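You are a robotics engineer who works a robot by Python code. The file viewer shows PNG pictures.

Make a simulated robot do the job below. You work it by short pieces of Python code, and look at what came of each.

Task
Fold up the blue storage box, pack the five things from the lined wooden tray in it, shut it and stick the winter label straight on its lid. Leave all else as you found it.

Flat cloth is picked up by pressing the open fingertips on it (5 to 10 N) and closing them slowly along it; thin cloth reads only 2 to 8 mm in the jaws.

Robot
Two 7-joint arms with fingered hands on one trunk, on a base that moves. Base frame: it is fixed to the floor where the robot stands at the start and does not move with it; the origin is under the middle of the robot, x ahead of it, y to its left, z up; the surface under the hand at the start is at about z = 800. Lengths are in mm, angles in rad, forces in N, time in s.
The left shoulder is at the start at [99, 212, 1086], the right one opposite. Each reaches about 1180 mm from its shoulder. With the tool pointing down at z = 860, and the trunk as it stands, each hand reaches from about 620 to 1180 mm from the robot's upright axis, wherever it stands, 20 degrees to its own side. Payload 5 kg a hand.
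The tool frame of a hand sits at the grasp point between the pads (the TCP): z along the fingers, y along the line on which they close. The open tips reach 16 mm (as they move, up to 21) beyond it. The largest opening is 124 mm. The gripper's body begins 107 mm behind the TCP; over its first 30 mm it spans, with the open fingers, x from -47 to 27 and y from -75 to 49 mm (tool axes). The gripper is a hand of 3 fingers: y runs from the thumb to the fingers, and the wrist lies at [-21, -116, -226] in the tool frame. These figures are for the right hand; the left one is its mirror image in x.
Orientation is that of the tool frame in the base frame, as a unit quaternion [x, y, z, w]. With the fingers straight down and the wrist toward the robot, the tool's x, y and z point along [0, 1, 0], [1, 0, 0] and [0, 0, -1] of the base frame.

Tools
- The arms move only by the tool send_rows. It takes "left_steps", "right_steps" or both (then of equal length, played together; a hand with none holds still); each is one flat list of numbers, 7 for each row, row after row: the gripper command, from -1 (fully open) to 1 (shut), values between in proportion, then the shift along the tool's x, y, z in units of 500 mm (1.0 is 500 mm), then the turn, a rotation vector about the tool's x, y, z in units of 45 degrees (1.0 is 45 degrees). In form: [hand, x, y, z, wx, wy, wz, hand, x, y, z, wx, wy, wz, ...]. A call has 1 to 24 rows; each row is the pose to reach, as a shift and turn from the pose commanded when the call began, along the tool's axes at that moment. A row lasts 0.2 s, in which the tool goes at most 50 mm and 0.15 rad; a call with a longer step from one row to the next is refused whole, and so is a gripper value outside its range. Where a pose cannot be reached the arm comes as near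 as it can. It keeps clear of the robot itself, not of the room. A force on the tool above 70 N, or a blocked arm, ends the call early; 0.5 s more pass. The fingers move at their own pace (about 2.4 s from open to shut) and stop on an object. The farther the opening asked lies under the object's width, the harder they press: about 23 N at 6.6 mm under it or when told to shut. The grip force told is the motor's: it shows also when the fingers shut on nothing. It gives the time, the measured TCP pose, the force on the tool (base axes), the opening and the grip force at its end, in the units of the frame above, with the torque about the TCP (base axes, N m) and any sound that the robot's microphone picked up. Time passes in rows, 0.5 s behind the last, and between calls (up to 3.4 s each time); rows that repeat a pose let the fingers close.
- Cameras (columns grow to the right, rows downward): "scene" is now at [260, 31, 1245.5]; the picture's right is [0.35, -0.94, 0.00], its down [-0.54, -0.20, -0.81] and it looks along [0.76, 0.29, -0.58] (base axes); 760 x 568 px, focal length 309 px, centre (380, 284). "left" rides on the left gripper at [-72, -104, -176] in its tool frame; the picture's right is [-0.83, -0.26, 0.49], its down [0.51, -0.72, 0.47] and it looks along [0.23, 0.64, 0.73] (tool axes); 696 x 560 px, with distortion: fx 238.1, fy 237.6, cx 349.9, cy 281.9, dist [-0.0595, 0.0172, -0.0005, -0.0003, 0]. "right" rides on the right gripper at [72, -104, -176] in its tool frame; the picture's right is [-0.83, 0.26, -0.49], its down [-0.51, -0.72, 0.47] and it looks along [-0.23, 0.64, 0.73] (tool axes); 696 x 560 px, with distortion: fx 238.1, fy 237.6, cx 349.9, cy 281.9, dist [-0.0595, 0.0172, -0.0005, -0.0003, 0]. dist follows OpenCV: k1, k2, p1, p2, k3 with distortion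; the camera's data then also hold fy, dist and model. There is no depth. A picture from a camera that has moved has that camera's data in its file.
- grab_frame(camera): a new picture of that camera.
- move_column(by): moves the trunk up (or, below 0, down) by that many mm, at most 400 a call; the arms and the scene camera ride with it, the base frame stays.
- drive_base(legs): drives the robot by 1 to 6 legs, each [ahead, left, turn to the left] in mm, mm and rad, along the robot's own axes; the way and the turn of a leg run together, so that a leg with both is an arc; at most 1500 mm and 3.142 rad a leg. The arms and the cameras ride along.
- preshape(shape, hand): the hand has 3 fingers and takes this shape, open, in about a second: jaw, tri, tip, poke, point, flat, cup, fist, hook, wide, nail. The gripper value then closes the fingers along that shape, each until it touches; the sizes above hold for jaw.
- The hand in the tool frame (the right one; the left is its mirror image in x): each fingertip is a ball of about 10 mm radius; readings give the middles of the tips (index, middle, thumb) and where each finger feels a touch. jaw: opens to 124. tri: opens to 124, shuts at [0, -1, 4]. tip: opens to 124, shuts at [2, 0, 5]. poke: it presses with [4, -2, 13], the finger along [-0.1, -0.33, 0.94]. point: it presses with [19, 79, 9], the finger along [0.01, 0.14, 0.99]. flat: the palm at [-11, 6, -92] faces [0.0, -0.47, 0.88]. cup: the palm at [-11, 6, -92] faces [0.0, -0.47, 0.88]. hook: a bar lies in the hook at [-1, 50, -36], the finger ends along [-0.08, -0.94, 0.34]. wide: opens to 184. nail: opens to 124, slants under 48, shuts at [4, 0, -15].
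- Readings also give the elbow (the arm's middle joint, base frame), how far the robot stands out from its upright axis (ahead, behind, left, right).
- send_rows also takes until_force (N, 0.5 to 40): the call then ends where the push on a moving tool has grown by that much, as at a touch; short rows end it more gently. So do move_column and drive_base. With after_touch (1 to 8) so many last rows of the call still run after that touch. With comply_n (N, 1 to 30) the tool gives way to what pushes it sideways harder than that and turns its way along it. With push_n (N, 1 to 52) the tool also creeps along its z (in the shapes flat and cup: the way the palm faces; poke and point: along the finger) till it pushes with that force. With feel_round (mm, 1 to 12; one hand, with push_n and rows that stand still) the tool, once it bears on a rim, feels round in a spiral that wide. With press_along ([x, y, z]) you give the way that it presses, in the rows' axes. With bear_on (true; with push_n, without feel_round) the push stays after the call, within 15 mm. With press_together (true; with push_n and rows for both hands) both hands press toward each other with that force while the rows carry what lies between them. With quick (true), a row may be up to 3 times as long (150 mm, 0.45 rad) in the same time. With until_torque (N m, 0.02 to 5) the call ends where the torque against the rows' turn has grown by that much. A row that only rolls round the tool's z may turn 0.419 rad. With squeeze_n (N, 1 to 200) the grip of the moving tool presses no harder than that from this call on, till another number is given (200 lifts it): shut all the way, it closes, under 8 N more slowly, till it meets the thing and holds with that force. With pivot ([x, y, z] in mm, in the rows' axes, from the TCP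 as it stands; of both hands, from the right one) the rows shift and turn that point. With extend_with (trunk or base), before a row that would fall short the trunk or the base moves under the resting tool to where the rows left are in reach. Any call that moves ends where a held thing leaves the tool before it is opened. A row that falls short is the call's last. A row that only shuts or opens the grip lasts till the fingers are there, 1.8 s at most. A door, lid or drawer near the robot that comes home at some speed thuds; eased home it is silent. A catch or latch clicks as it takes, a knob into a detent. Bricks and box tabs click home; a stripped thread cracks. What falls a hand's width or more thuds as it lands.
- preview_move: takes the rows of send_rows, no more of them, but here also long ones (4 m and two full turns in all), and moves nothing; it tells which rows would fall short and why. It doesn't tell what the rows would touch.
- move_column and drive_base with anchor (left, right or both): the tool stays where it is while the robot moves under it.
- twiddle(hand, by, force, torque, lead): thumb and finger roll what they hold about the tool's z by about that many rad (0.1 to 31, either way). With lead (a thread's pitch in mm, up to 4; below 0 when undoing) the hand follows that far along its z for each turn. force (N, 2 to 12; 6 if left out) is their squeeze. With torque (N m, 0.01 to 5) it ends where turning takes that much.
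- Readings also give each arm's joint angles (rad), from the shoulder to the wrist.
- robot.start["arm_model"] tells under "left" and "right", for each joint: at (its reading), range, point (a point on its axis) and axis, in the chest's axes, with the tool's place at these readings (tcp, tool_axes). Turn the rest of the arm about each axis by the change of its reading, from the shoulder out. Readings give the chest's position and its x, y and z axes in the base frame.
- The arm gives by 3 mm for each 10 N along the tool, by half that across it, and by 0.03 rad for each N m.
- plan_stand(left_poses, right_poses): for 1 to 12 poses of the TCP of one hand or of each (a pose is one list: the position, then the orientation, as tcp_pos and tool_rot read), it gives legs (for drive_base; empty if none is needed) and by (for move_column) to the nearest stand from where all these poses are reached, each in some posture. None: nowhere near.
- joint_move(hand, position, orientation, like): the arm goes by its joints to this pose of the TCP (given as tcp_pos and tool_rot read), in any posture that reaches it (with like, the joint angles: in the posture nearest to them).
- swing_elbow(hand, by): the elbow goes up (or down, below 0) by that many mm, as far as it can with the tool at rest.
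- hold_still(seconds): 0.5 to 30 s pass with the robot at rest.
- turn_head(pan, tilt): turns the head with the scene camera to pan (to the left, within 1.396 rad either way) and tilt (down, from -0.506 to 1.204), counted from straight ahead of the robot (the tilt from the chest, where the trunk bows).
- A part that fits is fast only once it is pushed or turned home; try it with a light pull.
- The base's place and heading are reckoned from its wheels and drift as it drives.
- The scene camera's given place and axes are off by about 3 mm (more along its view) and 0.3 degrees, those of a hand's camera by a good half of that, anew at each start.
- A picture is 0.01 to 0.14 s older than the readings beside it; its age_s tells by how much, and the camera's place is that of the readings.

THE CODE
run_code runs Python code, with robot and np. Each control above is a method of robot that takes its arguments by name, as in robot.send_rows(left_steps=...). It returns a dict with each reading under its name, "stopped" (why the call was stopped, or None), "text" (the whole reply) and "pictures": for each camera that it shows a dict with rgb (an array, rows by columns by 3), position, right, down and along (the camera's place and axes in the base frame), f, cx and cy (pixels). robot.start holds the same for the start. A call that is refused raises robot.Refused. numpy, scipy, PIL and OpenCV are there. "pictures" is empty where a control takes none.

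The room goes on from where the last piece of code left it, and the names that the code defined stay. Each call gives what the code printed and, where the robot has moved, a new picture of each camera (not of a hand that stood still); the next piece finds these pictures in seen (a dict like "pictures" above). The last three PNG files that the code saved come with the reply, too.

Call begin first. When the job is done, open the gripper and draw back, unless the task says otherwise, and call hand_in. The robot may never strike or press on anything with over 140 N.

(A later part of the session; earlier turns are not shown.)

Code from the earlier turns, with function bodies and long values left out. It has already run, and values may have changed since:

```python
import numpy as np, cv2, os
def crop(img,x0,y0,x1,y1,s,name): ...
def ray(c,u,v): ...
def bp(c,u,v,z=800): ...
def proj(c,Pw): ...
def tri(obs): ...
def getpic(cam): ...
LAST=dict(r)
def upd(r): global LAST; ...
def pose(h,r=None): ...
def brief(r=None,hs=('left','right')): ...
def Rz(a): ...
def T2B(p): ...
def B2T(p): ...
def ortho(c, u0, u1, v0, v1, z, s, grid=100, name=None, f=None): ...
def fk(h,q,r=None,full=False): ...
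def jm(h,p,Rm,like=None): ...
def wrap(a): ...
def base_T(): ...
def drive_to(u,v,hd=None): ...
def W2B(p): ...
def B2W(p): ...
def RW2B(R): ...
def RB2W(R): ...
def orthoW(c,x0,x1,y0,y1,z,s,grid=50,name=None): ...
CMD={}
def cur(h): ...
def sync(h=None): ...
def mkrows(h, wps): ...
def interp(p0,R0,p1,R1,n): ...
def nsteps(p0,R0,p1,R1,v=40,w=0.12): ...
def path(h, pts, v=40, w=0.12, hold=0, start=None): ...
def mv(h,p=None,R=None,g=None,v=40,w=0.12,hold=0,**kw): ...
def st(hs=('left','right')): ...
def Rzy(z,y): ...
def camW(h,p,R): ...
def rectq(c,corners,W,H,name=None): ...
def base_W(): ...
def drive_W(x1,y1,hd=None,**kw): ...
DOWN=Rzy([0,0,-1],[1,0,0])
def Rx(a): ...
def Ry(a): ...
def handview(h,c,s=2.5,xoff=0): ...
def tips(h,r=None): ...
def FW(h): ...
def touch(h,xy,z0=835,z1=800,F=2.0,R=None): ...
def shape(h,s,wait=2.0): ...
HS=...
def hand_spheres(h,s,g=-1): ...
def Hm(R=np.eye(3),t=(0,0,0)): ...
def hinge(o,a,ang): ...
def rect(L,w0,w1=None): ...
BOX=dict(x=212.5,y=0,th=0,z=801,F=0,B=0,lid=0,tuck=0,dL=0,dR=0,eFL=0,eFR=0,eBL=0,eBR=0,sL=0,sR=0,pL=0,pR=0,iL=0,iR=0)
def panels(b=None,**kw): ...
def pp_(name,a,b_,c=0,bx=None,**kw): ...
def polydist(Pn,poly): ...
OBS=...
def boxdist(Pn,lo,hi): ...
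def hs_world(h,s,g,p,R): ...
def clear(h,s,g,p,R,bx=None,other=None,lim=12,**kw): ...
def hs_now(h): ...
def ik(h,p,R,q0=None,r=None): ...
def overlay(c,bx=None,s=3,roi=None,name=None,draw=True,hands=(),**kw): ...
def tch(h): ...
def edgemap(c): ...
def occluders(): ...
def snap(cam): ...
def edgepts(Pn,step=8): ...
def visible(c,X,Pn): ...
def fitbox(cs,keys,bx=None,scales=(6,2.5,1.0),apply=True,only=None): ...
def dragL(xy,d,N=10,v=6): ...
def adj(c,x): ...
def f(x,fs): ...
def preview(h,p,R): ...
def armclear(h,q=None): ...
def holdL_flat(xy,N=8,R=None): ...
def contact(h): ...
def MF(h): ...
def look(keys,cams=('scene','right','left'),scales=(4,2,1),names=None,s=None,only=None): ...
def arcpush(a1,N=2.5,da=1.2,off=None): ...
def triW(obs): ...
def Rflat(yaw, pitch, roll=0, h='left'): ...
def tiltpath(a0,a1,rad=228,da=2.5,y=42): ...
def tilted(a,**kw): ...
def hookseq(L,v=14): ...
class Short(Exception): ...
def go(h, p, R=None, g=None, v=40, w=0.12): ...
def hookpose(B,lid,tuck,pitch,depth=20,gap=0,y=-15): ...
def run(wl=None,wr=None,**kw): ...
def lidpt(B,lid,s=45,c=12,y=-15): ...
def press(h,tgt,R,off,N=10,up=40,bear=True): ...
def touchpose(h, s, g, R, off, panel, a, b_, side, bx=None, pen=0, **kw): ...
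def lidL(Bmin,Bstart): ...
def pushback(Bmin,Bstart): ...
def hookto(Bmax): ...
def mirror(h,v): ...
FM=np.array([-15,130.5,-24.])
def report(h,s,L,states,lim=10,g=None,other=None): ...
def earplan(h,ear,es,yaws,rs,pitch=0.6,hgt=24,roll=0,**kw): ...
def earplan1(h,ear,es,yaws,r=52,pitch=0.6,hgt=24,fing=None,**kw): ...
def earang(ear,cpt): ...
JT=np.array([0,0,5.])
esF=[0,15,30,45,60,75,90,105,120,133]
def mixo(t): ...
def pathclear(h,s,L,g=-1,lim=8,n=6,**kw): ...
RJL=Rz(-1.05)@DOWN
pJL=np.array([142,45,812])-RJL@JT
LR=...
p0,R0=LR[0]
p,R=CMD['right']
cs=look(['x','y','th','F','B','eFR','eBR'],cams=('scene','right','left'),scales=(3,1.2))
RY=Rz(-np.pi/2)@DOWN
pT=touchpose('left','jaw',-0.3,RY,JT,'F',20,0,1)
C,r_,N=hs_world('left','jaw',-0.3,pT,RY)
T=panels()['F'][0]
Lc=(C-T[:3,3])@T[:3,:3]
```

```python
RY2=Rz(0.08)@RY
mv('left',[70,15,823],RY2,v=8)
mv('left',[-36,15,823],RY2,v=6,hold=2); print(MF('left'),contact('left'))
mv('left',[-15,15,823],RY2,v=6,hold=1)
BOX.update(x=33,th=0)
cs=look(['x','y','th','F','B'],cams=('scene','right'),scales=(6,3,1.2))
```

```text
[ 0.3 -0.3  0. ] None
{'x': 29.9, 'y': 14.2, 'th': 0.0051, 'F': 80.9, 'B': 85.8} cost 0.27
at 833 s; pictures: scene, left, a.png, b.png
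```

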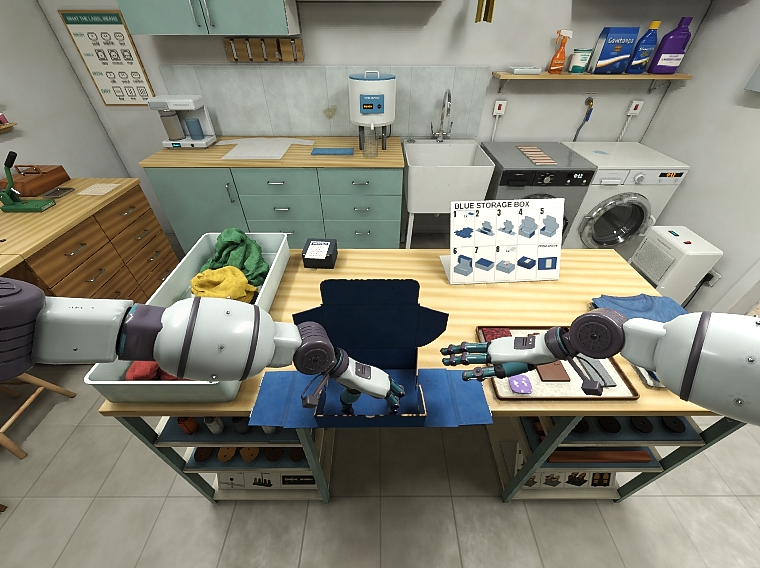

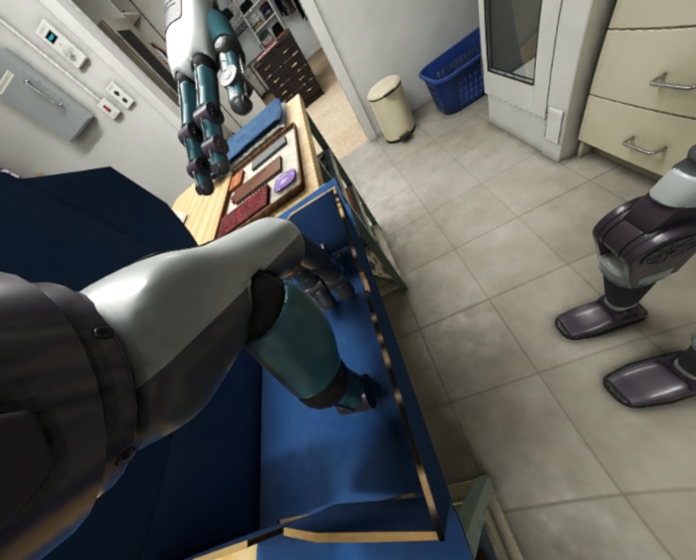

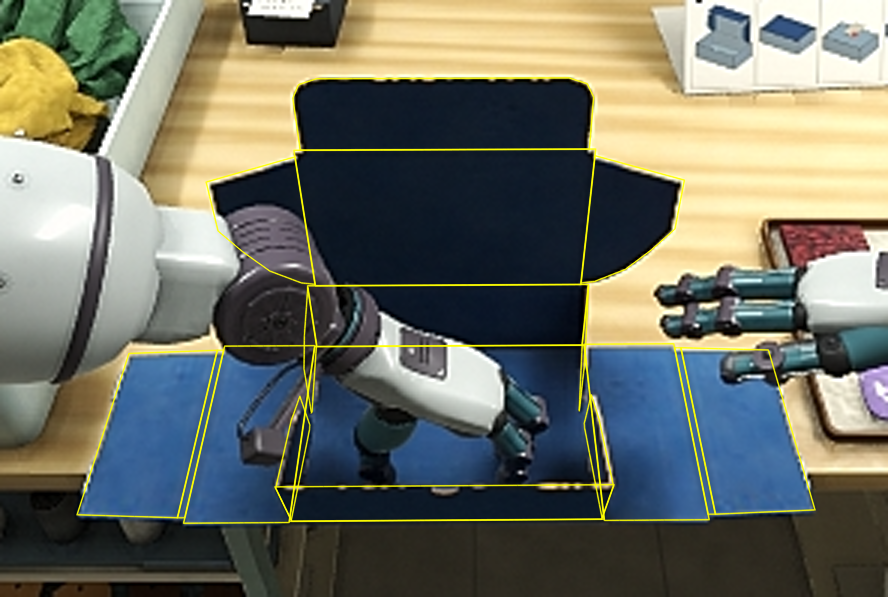

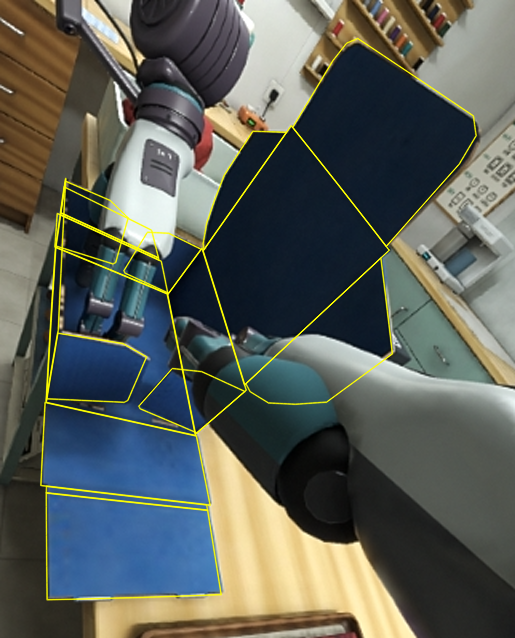

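```python
mv('left',[28,40,835],RY2,g=0.8,v=8,hold=8)
RHL=Rz(-0.7)@DOWN
pH=np.array([32,72,812])-RHL@JT
print(clear('left','jaw',0.8,pH,RHL,lim=20,F=91))
oth=hs_world('left','jaw',0.8,pH,RHL)
def sideplan(h,k,rows):
    # rows: s, psi, panel, a, x offset in box, yaw, pitch
    sg=-1 if k=='R' else 1; out=[];sts=[]
    for s_,psi,pan,a,xo,yw,pit in rows:
        stt={'s'+k:s_,'p'+k:psi/2,'i'+k:psi/2}; R=Rflat(-sg*np.radians(yw),pit)
        out.append((touchpose(h,'flat',-1,R,mirror(h,FM),pan+k,a,-sg*xo,-1,**stt),R)); sts.append(stt)
    return out,sts
ROWS1=[(0,0,'s',70,-62,25,0.12),(12,0,'s',70,-62,25,0.12),(25,0,'s',70,-58,30,0.14),(38,0,'s',70,-40,45,0.2),(50,0,'s',70,-15,60,0.27),(62,0,'s',70,5,70,0.33),(75,0,'s',70,12,75,0.36),(88,0,'s',70,12,78,0.38)]
L1,S1=sideplan('right','R',ROWS1)
report('right','flat',L1,S1,other=oth)
for p,R in L1: print(p+R@FM)
ROWS2=[(89,0,'i',15,12,78,0.38),(89,5,'i',45,12,78,0.38),(90,20,'i',62,12,78,0.42),(90,45,'i',64,12,78,0.5),(90,70,'i',64,12,78,0.65),(90,90,'i',64,12,78,0.8),(90,110,'i',64,12,78,0.97),(90,125,'i',64,12,78,1.1),(90,140,'i',64,12,78,1.25),(90,155,'i',62,12,80,1.45)]
L2,S2=sideplan('right','R',ROWS2)
report('right','flat',L2,S2,other=oth)
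```

```text
{'base': (-0.2, 'idx3'), 'table': (2.5, 'idx3')}
{'sR': 0, 'pR': 0.0, 'iR': 0.0} [-124.4 -211.1  695.1] ik 0.0 m 0.62 4 {} {'sR': (0.3, 'mid2'), 'pR': (2.3, 'mid2'), 'iR': (5.5, 'mid2'), 'table': (9.4, 'mid3')}
{'sR': 12, 'pR': 0.0, 'iR': 0.0} [-124.4 -212.2  711.3] ik 0.0 m 0.58 4 {} {'sR': (0.2, 'idx3'), 'pR': (3.0, 'mid2'), 'iR': (5.9, 'mid2'), 'table': (9.7, 'mid3')}
{'sR': 25, 'pR': 0.0, 'iR': 0.0} [-119.3 -220.9  724.9] ik 0.0 m 0.56 4 {} {'sR': (0.2, 'idx3'), 'pR': (8.8, 'mid2')}
{'sR': 38, 'pR': 0.0, 'iR': 0.0} [ -92.5 -242.4  746.4] ik 0.0 m 0.61 4 {} {'sR': (0.3, 'idx3'), 'pR': (9.9, 'idx2')}
{'sR': 50, 'pR': 0.0, 'iR': 0.0} [ -51.4 -256.   769.5] ik 0.0 m 0.32 3 {} {'sR': (0.3, 'idx3'), 'pR': (8.3, 'idx3')}
{'sR': 62, 'pR': 0.0, 'iR': 0.0} [ -16.9 -257.4  788.1] ik 0.0 m 0.05 3 {'tray': 88} {'sR': (0.3, 'mid3'), 'pR': (7.8, 'mid3')}
{'sR': 75, 'pR': 0.0, 'iR': 0.0} [  -1.5 -249.7  799.6] ik 0.0 m 0.6 5 {'tray': 92} {'sR': (0.3, 'mid3'), 'pR': (8.1, 'mid3')}
{'sR': 88, 'pR': 0.0, 'iR': 0.0} [   3.8 -237.8  806.7] ik 0.0 m 0.66 5 {'tray': 99} {'sR': (0.3, 'mid3'), 'pR': (8.2, 'mid3')}
[ -31.  -184.1  786.7]
[ -31.  -185.3  802.9]
[ -27.  -185.   814.6]
[  -9.1 -180.1  830.1]
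[  15.9 -169.5  845.7]
[  35.8 -156.3  857.6]
[  42.7 -142.5  865.8]
[  42.7 -127.2  870.6]
{'sR': 89, 'pR': 0.0, 'iR': 0.0} [   3.8 -237.2  843.5] ik 0.0 m 0.65 5 {} {'pR': (7.6, 'mid3'), 'iR': (0.3, 'mid3')}
{'sR': 89, 'pR': 2.5, 'iR': 2.5} [   3.8 -233.6  874.3] ik 0.0 m 0.67 5 {} {'iR': (0.3, 'mid3')}
{'sR': 90, 'pR': 10.0, 'iR': 10.0} [   3.2 -214.9  895.3] ik 0.0 m 0.64 4 {} {'iR': (0.2, 'mid3')}
{'sR': 90, 'pR': 22.5, 'iR': 22.5} [   2.1 -191.4  895.8] ik 0.0 m 0.6 4 {} {'iR': (0.3, 'mid3')}
{'sR': 90, 'pR': 35.0, 'iR': 35.0} [   0.8 -177.2  893.5] ik 0.0 m 0.56 4 {} {'iR': (0.3, 'mid3')}
{'sR': 90, 'pR': 45.0, 'iR': 45.0} [   0.1 -171.7  891.3] ik 0.0 m 0.55 4 {} {'iR': (0.3, 'mid3')}
{'sR': 90, 'pR': 55.0, 'iR': 55.0} [   0.1 -170.9  890.6] ik 0.0 m 0.55 4 {} {'iR': (0.3, 'mid3')}
{'sR': 90, 'pR': 62.5, 'iR': 62.5} [   0.7 -172.9  890.8] ik 0.0 m 0.57 4 {} {'iR': (0.3, 'mid3')}
{'sR': 90, 'pR': 70.0, 'iR': 70.0} [   1.9 -176.   894.8] ik 0.0 m 0.59 4 {} {'iR': (0.3, 'mid3')}
{'sR': 90, 'pR': 77.5, 'iR': 77.5} [   8.2 -178.6  907.9] ik 0.0 m 0.53 6 {} {'iR': (0.3, 'mid3')}
at 836 s; pictures: scene, left
```

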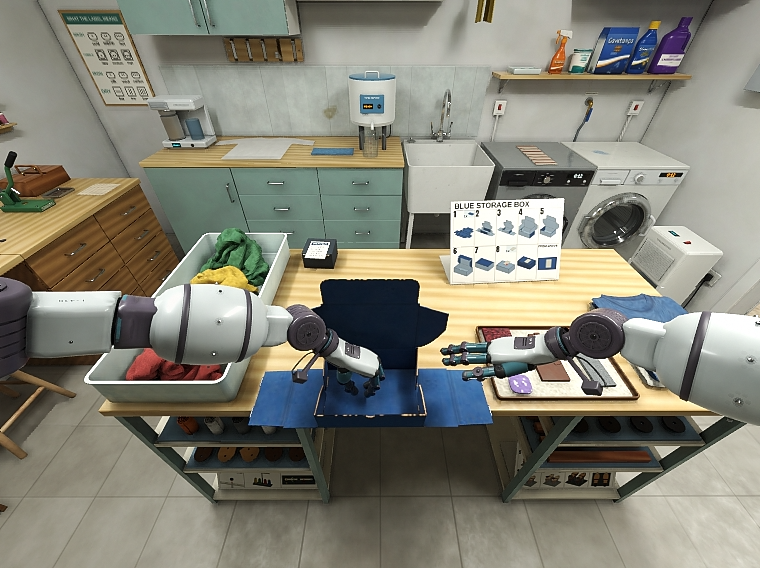

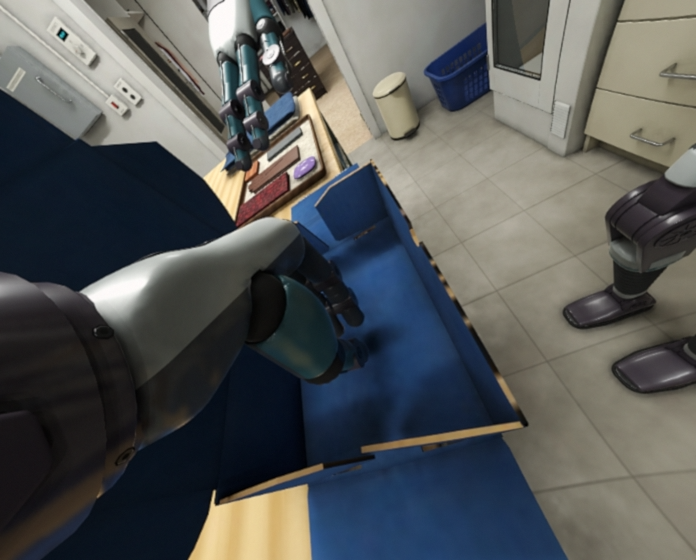

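```python
press('left',[32,72,812],RHL,JT,N=14,up=20)
Rn=Rflat(0.7,0.35)
Ln=[(touchpose('right','flat',-1,Rn,FM,'F',68,70,-1,F=a),Rn) for a in (62,80,93)]
print(pathclear('right','flat',[CMD['right'],(Ln[0][0]+[-20,-40,90],Rn),Ln[0]],lim=10))
mv('right',Ln[0][0]+[-20,-40,90],Rn); go('right',*Ln[0],v=20)
run(wr=path('right',Ln[1:],v=4,hold=4)); print(MF('right'),contact('right'))
fitbox([snap('left'),snap('scene')],['F'],bx={**BOX,'F':90},scales=(3,1.2),apply=False,only=['F','eFL','eFR'])
mv('right',*Ln[0],v=6)
p0,R0=L1[0]
mv('right',p0+[-50,0,40],R0); go('right',p0+[-45,0,-6],R0,v=15); go('right',p0+[0,0,-6],R0,v=8); print(tips('right')[1],contact('right'))
BOX.update(F=85); fitbox([snap('left'),snap('scene')],['F'],scales=(3,1.2),only=['F','eFL','eFR'])
run(wr=path('right',L1[:3],v=5,w=0.04,hold=2)); print(MF('right'),contact('right'),FW('left'))
BOX.update(sR=25)
cs=look(['sR'],cams=('scene','left'),scales=(3,1.2))
```

```text
left [-0.5 -0.3 14. ] [[34.2, 53.2, 803.2], [11.4, 84.2, 803.9]] {}
{}
[-2.3 -0.5 -0.1] [[-47.4, -52.2, 872.2]]
{'F': 95.1} cost 0.39
[ -30.4 -183.1  781.1] None
{'F': 80.2} cost 0.5
[-1.3  0.  -2.8] [[-47.5, -154.5, 817.2], [-44.9, -190.9, 831.0]] [ 1.1  0.2 12.8]
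{'sR': 19.6} cost 0.41
at 862 s; pictures: scene, right, left, a.png, b.png
```

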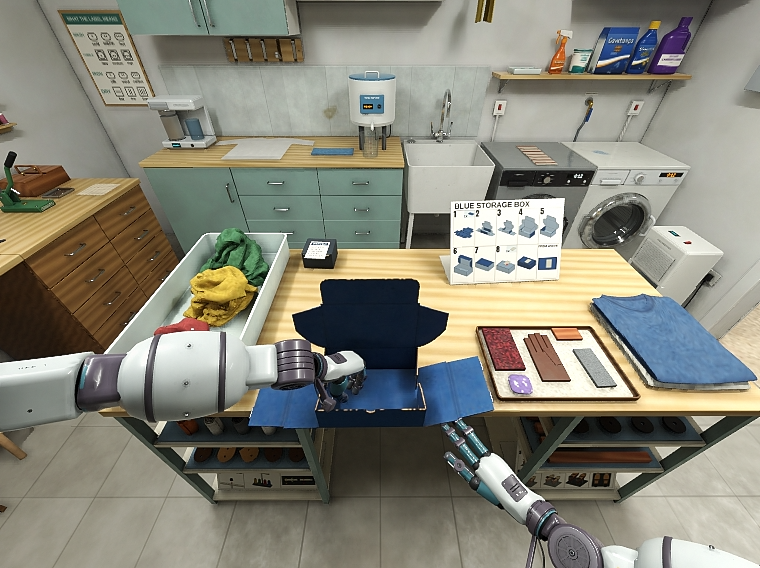

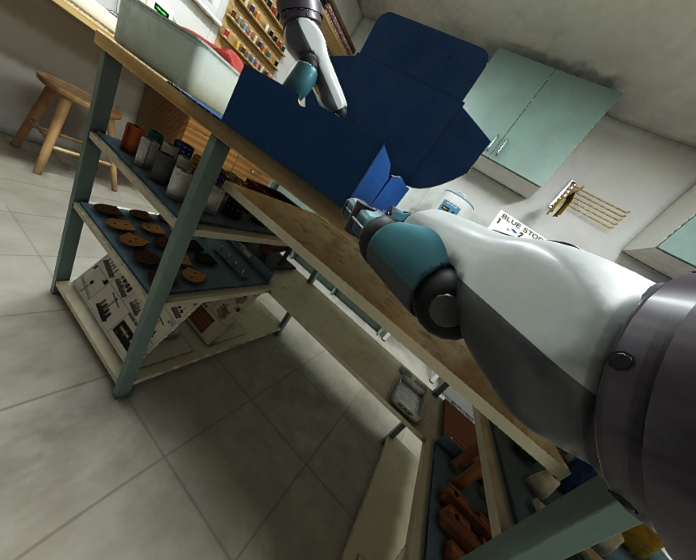

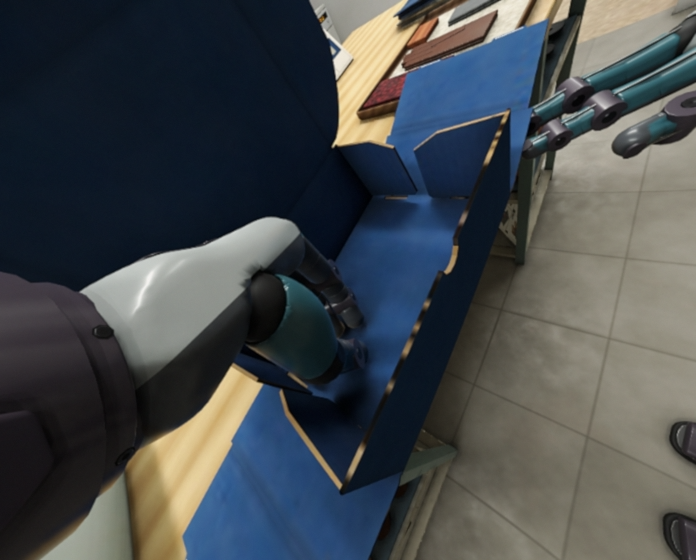

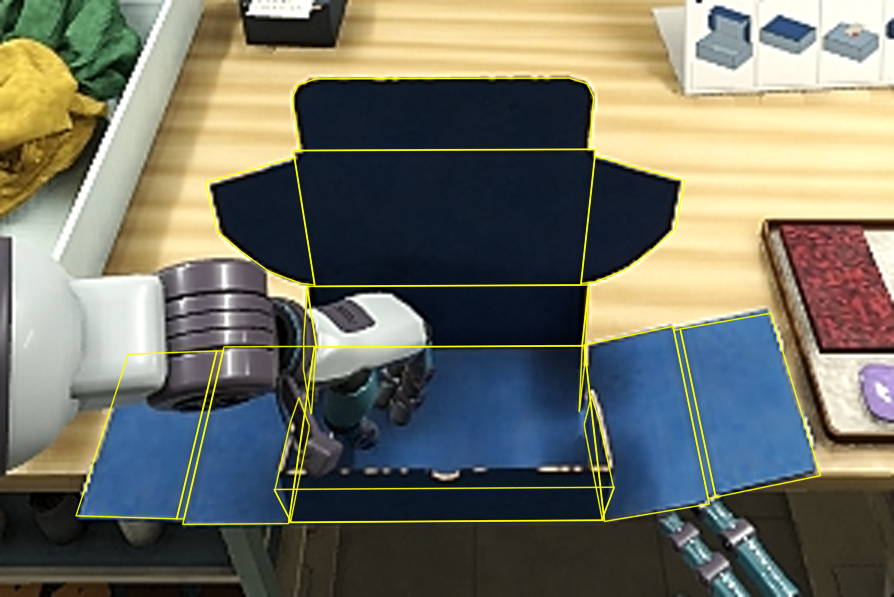

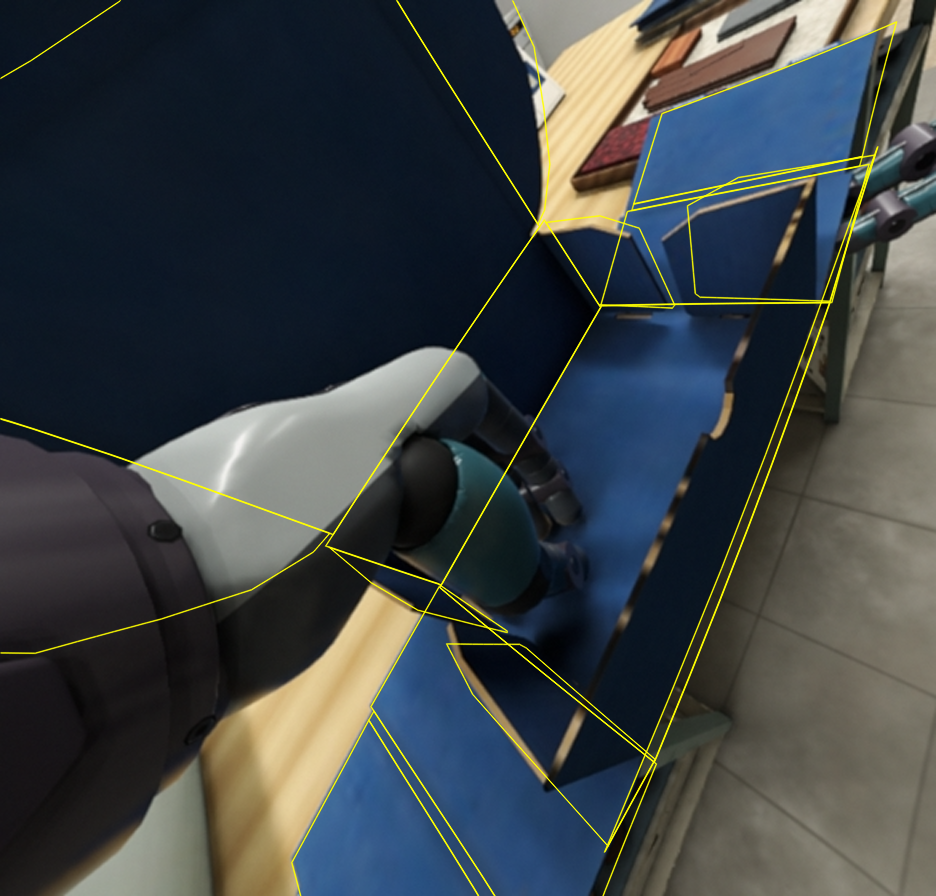

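```python
BOX.update(F=90)
run(wr=path('right',L1[3:6],v=6,w=0.04,hold=2)); print(MF('right'),contact('right'),FW('left'))
run(wr=path('right',L1[6:8],v=4,w=0.04,hold=2)); print(MF('right'),contact('right'),FW('left'))
BOX.update(sR=86)
cs=look(['x','y','th','sR','F','B'],cams=('scene','right','left'),scales=(3,1.2))
```

```text
[-0.1 -1.2 -1. ] [[2.0, -144.7, 862.7]] [ 3.   1.7 13.6]
[ 0.1 -1.   0.1] [[41.8, -116.1, 868.3]] [ 3.9  2.6 13.5]
{'x': 41.4, 'y': 18.9, 'th': 0.0879, 'sR': 94.0, 'F': 91.6, 'B': 85.2} cost 0.4
at 872 s; pictures: scene, right, a.png, b.png, c.png
```

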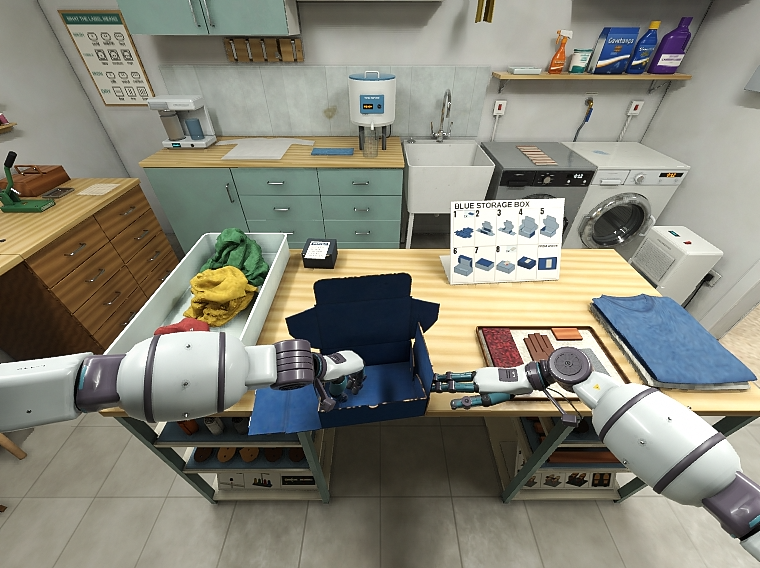

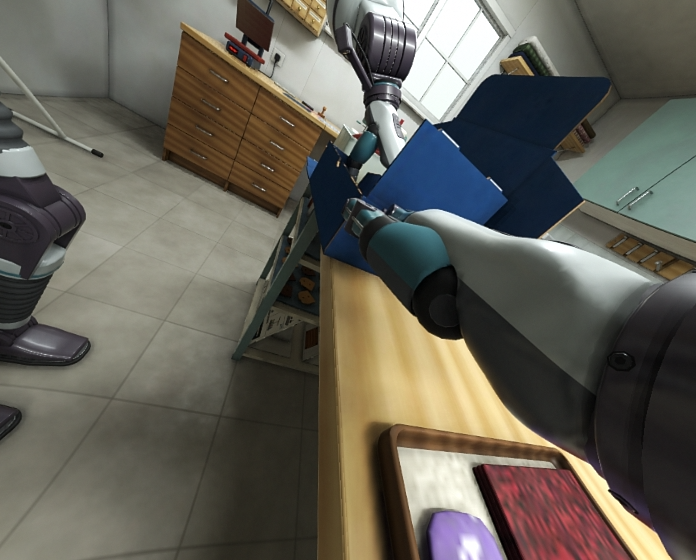

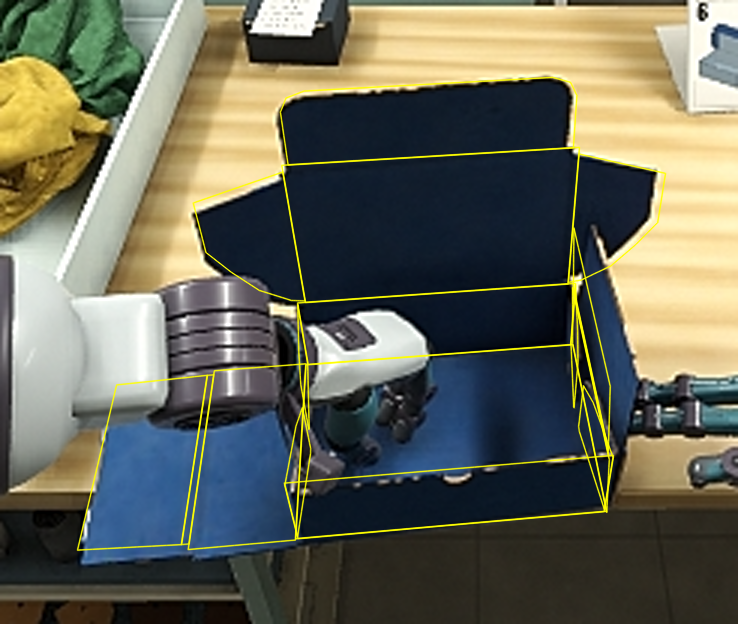

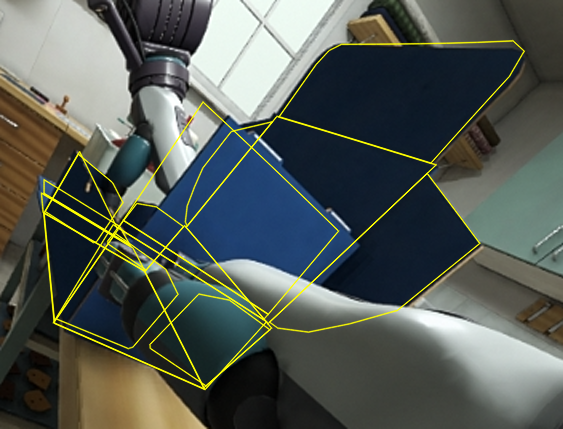

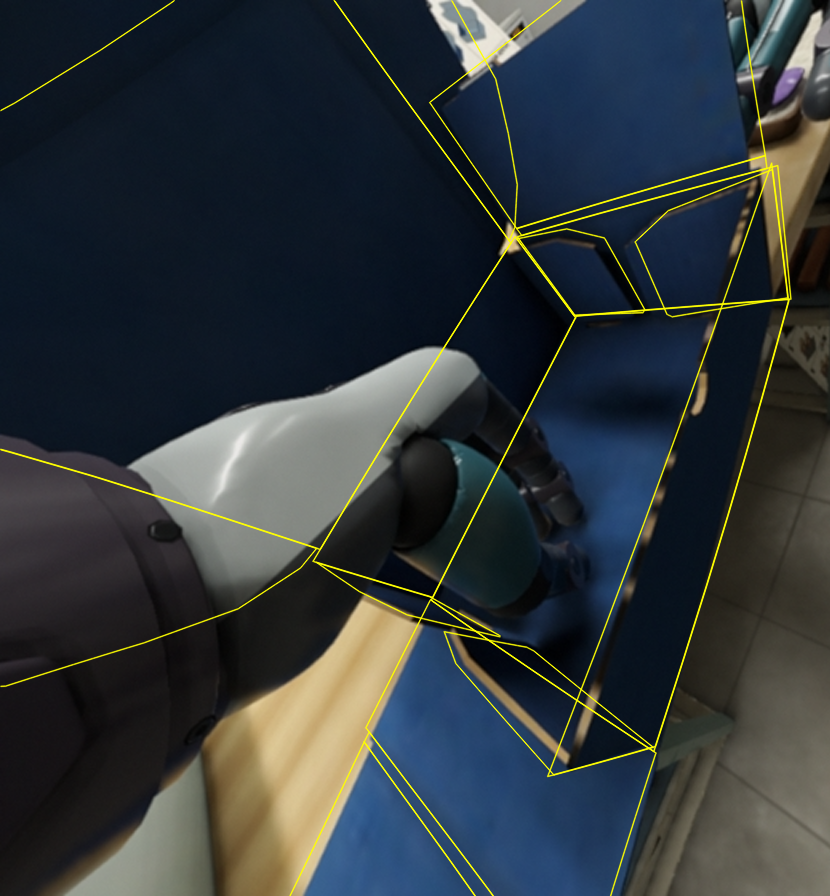

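```python
BOX.update(sR=83,th=0.1,y=17)
fitbox([cs['scene'],cs['right']],['x','y','th','sR','F','B','lid'],scales=(3,2,1.2))
overlay(cs['scene'],s=4,name='a.png');overlay(cs['right'],s=3,name='b.png');overlay(cs['left'],s=1.6,name='c.png')
c_=np.array(contact('right')[-1]); T=panels(sR=0)['sR'][0]; l=(c_-T[:3,3])@T[:3,:3]; print(l,np.degrees(np.arctan2(l[2],l[0])))
```

```text
{'x': 43.7, 'y': 18.1, 'th': 0.1269, 'sR': 86.7, 'F': 89.2, 'B': 85.4, 'lid': 1.8} cost 0.21
[  4.9 -18.8  67.3] 85.84548708714284
at 872 s; pictures: a.png, b.png, c.png
```

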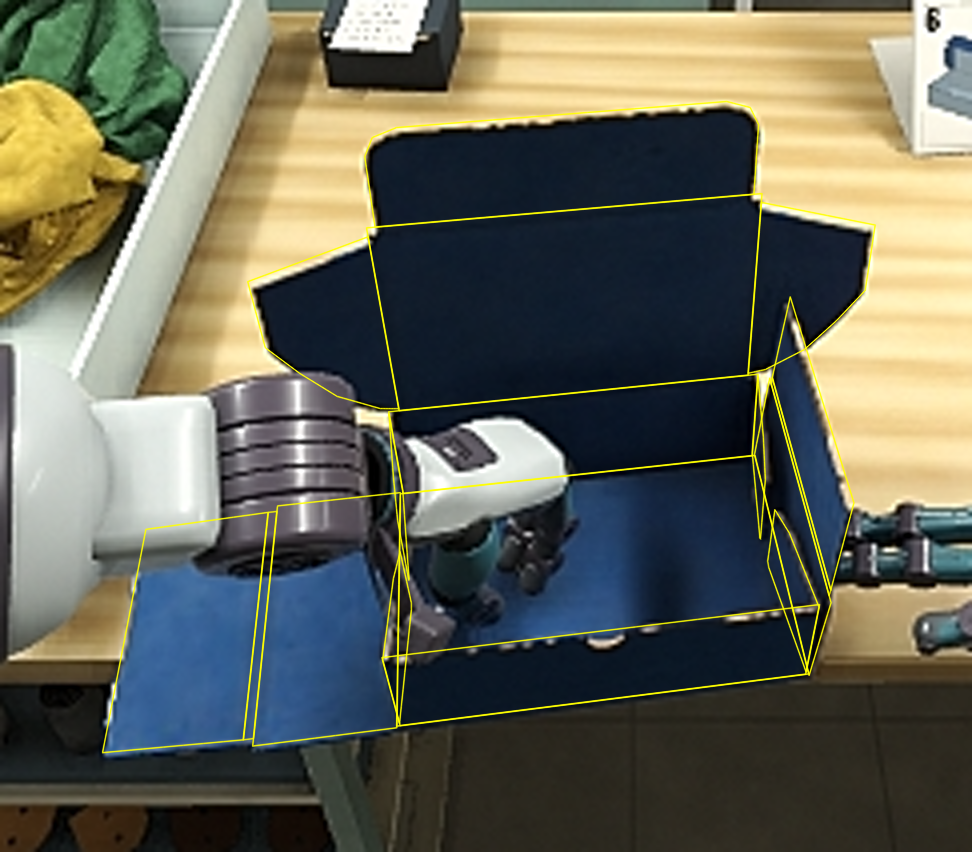

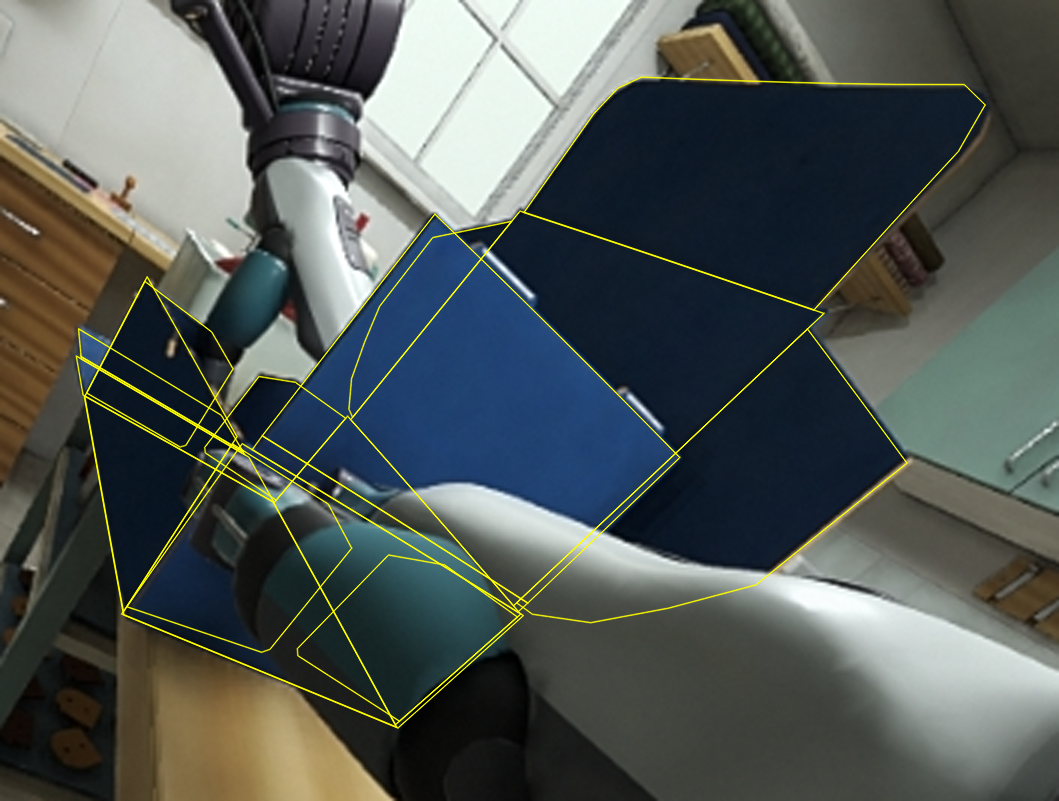

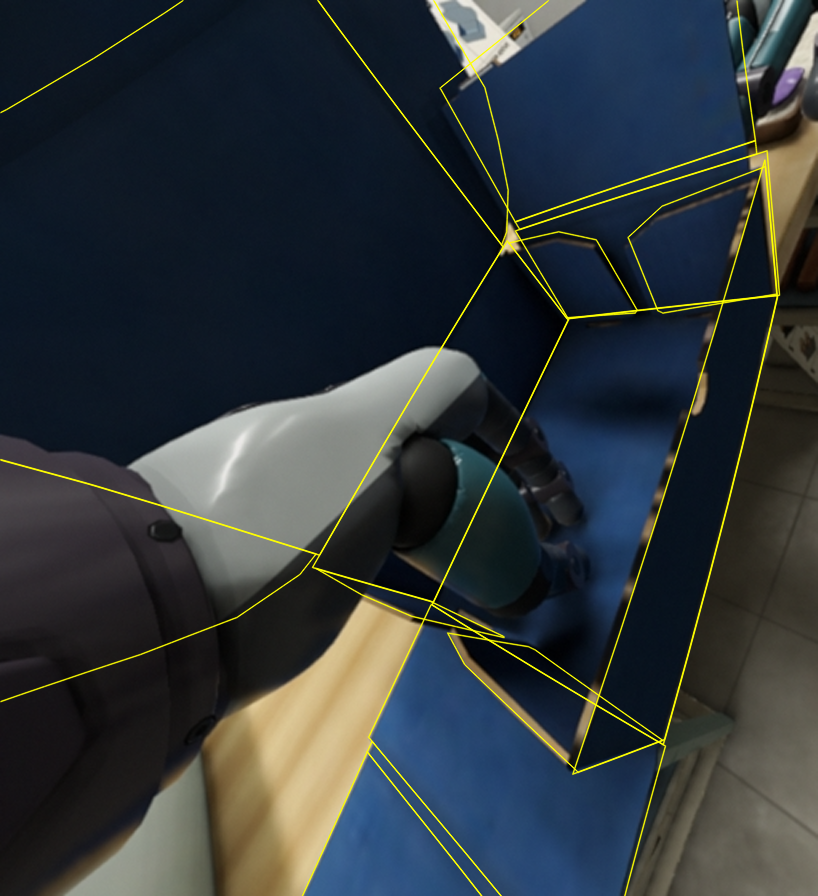

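```python
def sideplan(h,k,rows):
    sg=-1 if k=='R' else 1; out=[];sts=[]
    for s_,psi,pan,a,xo,yw,pit in rows:
        stt={'s'+k:s_,'p'+k:psi/2,'i'+k:psi/2}; R=Rflat(-sg*np.radians(yw)+BOX['th'],pit)
        out.append((touchpose(h,'flat',-1,R,mirror(h,FM),pan+k,a,-sg*xo,-1,**stt),R)); sts.append(stt)
    return out,sts
def rehold(h,N): mv(h,hold=6,push_n=N,press_along=[float(x) for x in CMD[h][1].T@[0,0,-1]],bear_on=True)
sync('left'); rehold('left',22); print(FW('left'),contact('left'))
XO=-12
ROWS2=[(84,0,'s',78,-17,72,0.38),(84,0,'i',20,-15,73,0.38),(84,0,'i',55,XO,74,0.38),(89,10,'i',62,XO,76,0.40),(90,25,'i',64,XO,78,0.43),(90,45,'i',64,XO,78,0.5),(90,70,'i',64,XO,78,0.65),(90,90,'i',64,XO,78,0.8),(90,110,'i',64,XO,78,0.97),(90,125,'i',64,XO,78,1.1),(90,140,'i',64,XO,78,1.25),(90,155,'i',62,XO,80,1.45)]
L2,S2=sideplan('right','R',ROWS2)
report('right','flat',L2,S2)
run(wr=path('right',L2[:3],v=7,w=0.04,hold=1)); print(MF('right'),contact('right'),FW('left'))
run(wr=path('right',L2[3:6],v=5,w=0.04,hold=2)); print(MF('right'),contact('right'),FW('left'))
BOX.update(sR=90,pR=22,iR=22)
cs=look(['x','y','th','sR','pR','iR'],cams=('scene','right'),scales=(3,1.2)); overlay(snap('left'),s=1.6,name='c.png',draw=False);
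```

```text
[ 0.4  3.3 21.6] [[35.5, 51.2, 802.8], [12.3, 83.4, 803.0]]
{'sR': 84, 'pR': 0.0, 'iR': 0.0} [   9.  -241.5  813.6] ik 0.0 m 0.83 4 {} {'sR': (0.3, 'mid3'), 'pR': (2.6, 'mid3'), 'iR': (6.6, 'mid3')}
{'sR': 84, 'pR': 0.0, 'iR': 0.0} [  13.4 -245.3  846.9] ik 0.0 m 0.8 4 {} {'iR': (0.3, 'mid3')}
{'sR': 84, 'pR': 0.0, 'iR': 0.0} [  18.8 -249.1  881.7] ik 0.0 m 0.77 4 {} {'iR': (0.3, 'mid3')}
{'sR': 89, 'pR': 5.0, 'iR': 5.0} [  19.6 -227.6  893.9] ik 0.0 m 0.74 4 {} {'iR': (0.2, 'mid3')}
{'sR': 90, 'pR': 12.5, 'iR': 12.5} [  20.8 -209.9  897.1] ik 0.0 m 0.73 4 {} {'iR': (0.2, 'mid3')}
{'sR': 90, 'pR': 22.5, 'iR': 22.5} [  17.8 -192.6  895.8] ik 0.0 m 0.69 4 {} {'iR': (0.3, 'mid3')}
{'sR': 90, 'pR': 35.0, 'iR': 35.0} [  14.8 -178.6  893.5] ik 0.0 m 0.64 4 {} {'iR': (0.3, 'mid3')}
{'sR': 90, 'pR': 45.0, 'iR': 45.0} [  13.5 -173.2  891.3] ik 0.0 m 0.61 4 {} {'iR': (0.3, 'mid3')}
{'sR': 90, 'pR': 55.0, 'iR': 55.0} [  13.4 -172.4  890.6] ik 0.0 m 0.51 7 {} {'iR': (0.3, 'mid3')}
{'sR': 90, 'pR': 62.5, 'iR': 62.5} [  14.2 -174.4  890.8] ik 0.0 m 0.45 7 {} {'iR': (0.3, 'mid3')}
{'sR': 90, 'pR': 70.0, 'iR': 70.0} [  15.7 -177.3  894.8] ik 0.0 m 0.35 6 {} {'F': (9.9, 'th3'), 'iR': (0.3, 'mid3')}
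{'sR': 90, 'pR': 77.5, 'iR': 77.5} [  22.2 -179.1  907.9] ik 0.0 m 0.19 6 {} {'F': (5.2, 'th3'), 'iR': (0.3, 'mid3')}
[ 0.2 -0.8 -0.3] [[47.9, -122.0, 947.6]] [ 2.   2.3 23.4]
[-0.1 -1.4  0.7] [[41.6, -59.7, 946.3]] [ 1.2  1.2 22. ]
{'x': 43.2, 'y': 15.5, 'th': 0.1276, 'sR': 89.8, 'pR': 21.4, 'iR': 22.0} cost 0.25
at 881 s; pictures: scene, right, a.png, b.png, c.png
```

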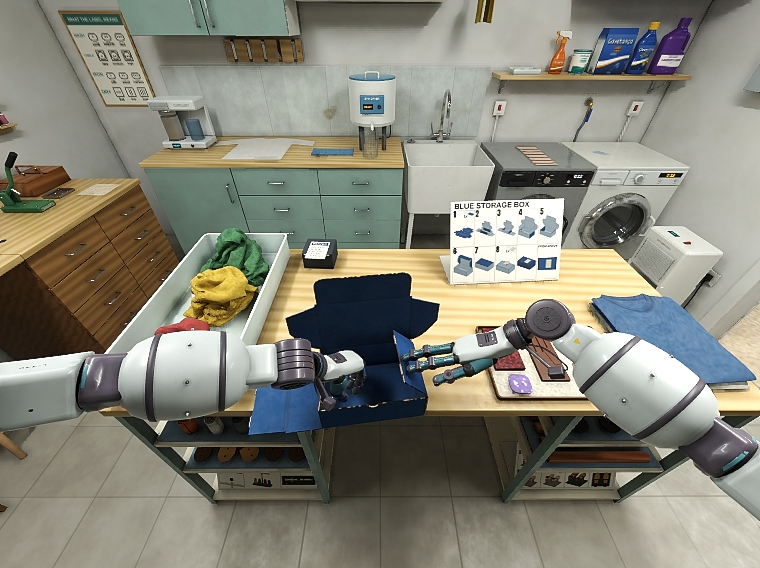

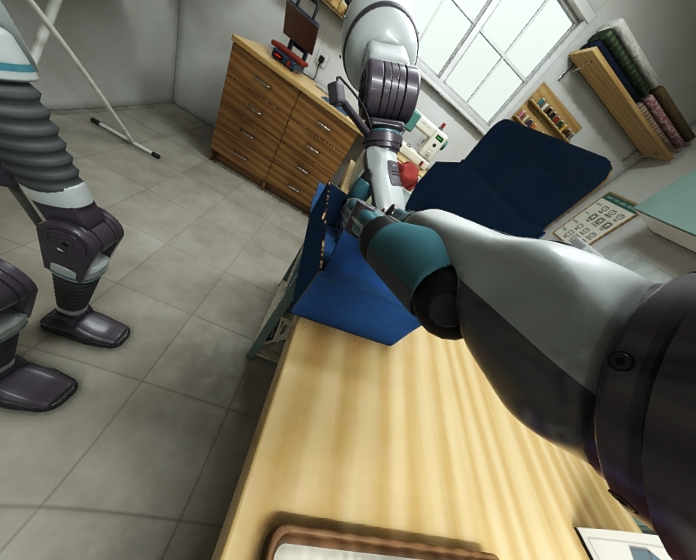

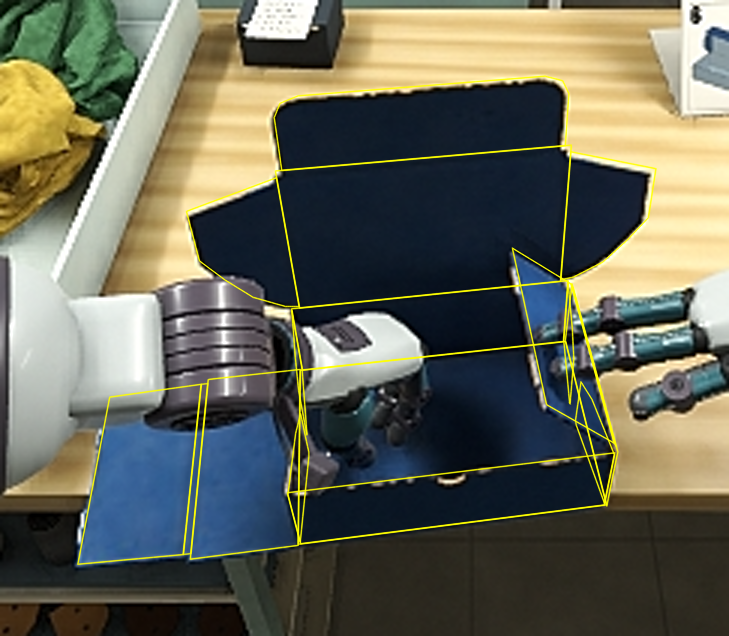

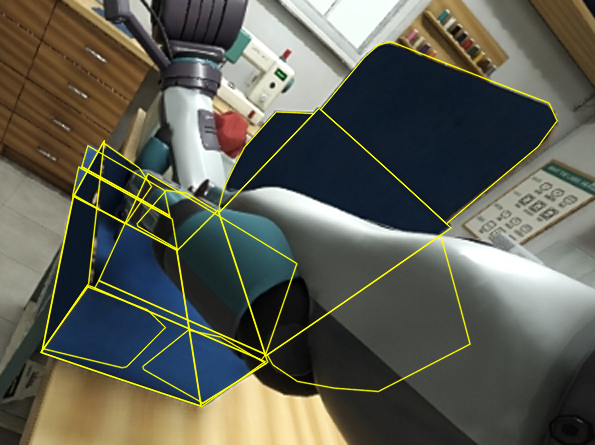

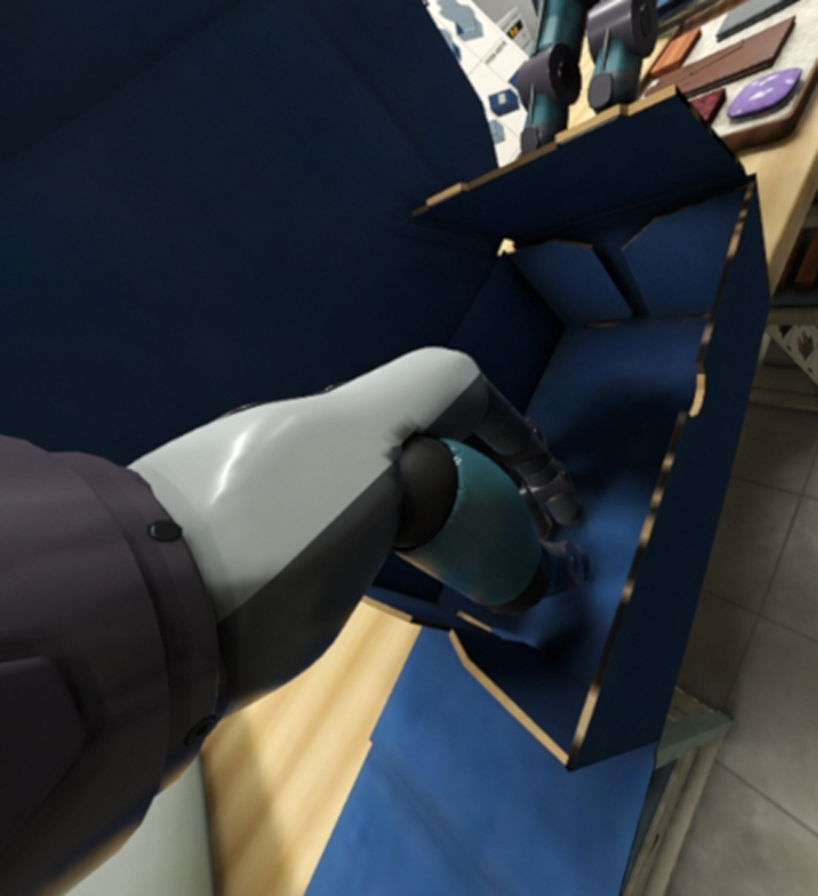

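```python
import inspect
print(HS.keys(), OBS)
st()
cs=look([],cams=('scene','right','left'))
```

```text
dict_keys(['poke', 'fist', 'point', 'hook', 'jaw-1', 'jaw.3', 'jaw1', 'wide', 'flat', 'nail']) {'table': ((-12, -1040, 770), (740, 700, 799.5)), 'basket': ((12, 366, 799), (685, 720, 904)), 'tray': ((12, -700, 799), (275, -312, 822)), 'disp': ((545, 175, 799), (700, 300, 885))}
left: p=[ 32.9  72.8 819.2] err=1.3/0.007 z=[-0.0, -0.0, -1.0] y=[0.76, -0.65, 0.0] F=[ 1.2  1.2 22. ] w=12.6 gf=0.1 jaw elb=[-212.6  540.8 1199.3]
right: p=[  19.6 -190.6  896.8] err=2.8/0.008 z=[0.02, 0.21, -0.98] y=[0.08, 0.98, 0.21] F=[-1.  -1.7  1. ] w=119.1 gf=0.0 flat elb=[-358.9 -568.8 1084. ]
['left_touch: [[-13.3, 16.3, 15.9], -, [-5.0, -21.8, 16.0]]', 'right_touch: [-, [-11.1, 139.7, -21.1], -]']
at 881 s; pictures: a.png, b.png, c.png
```

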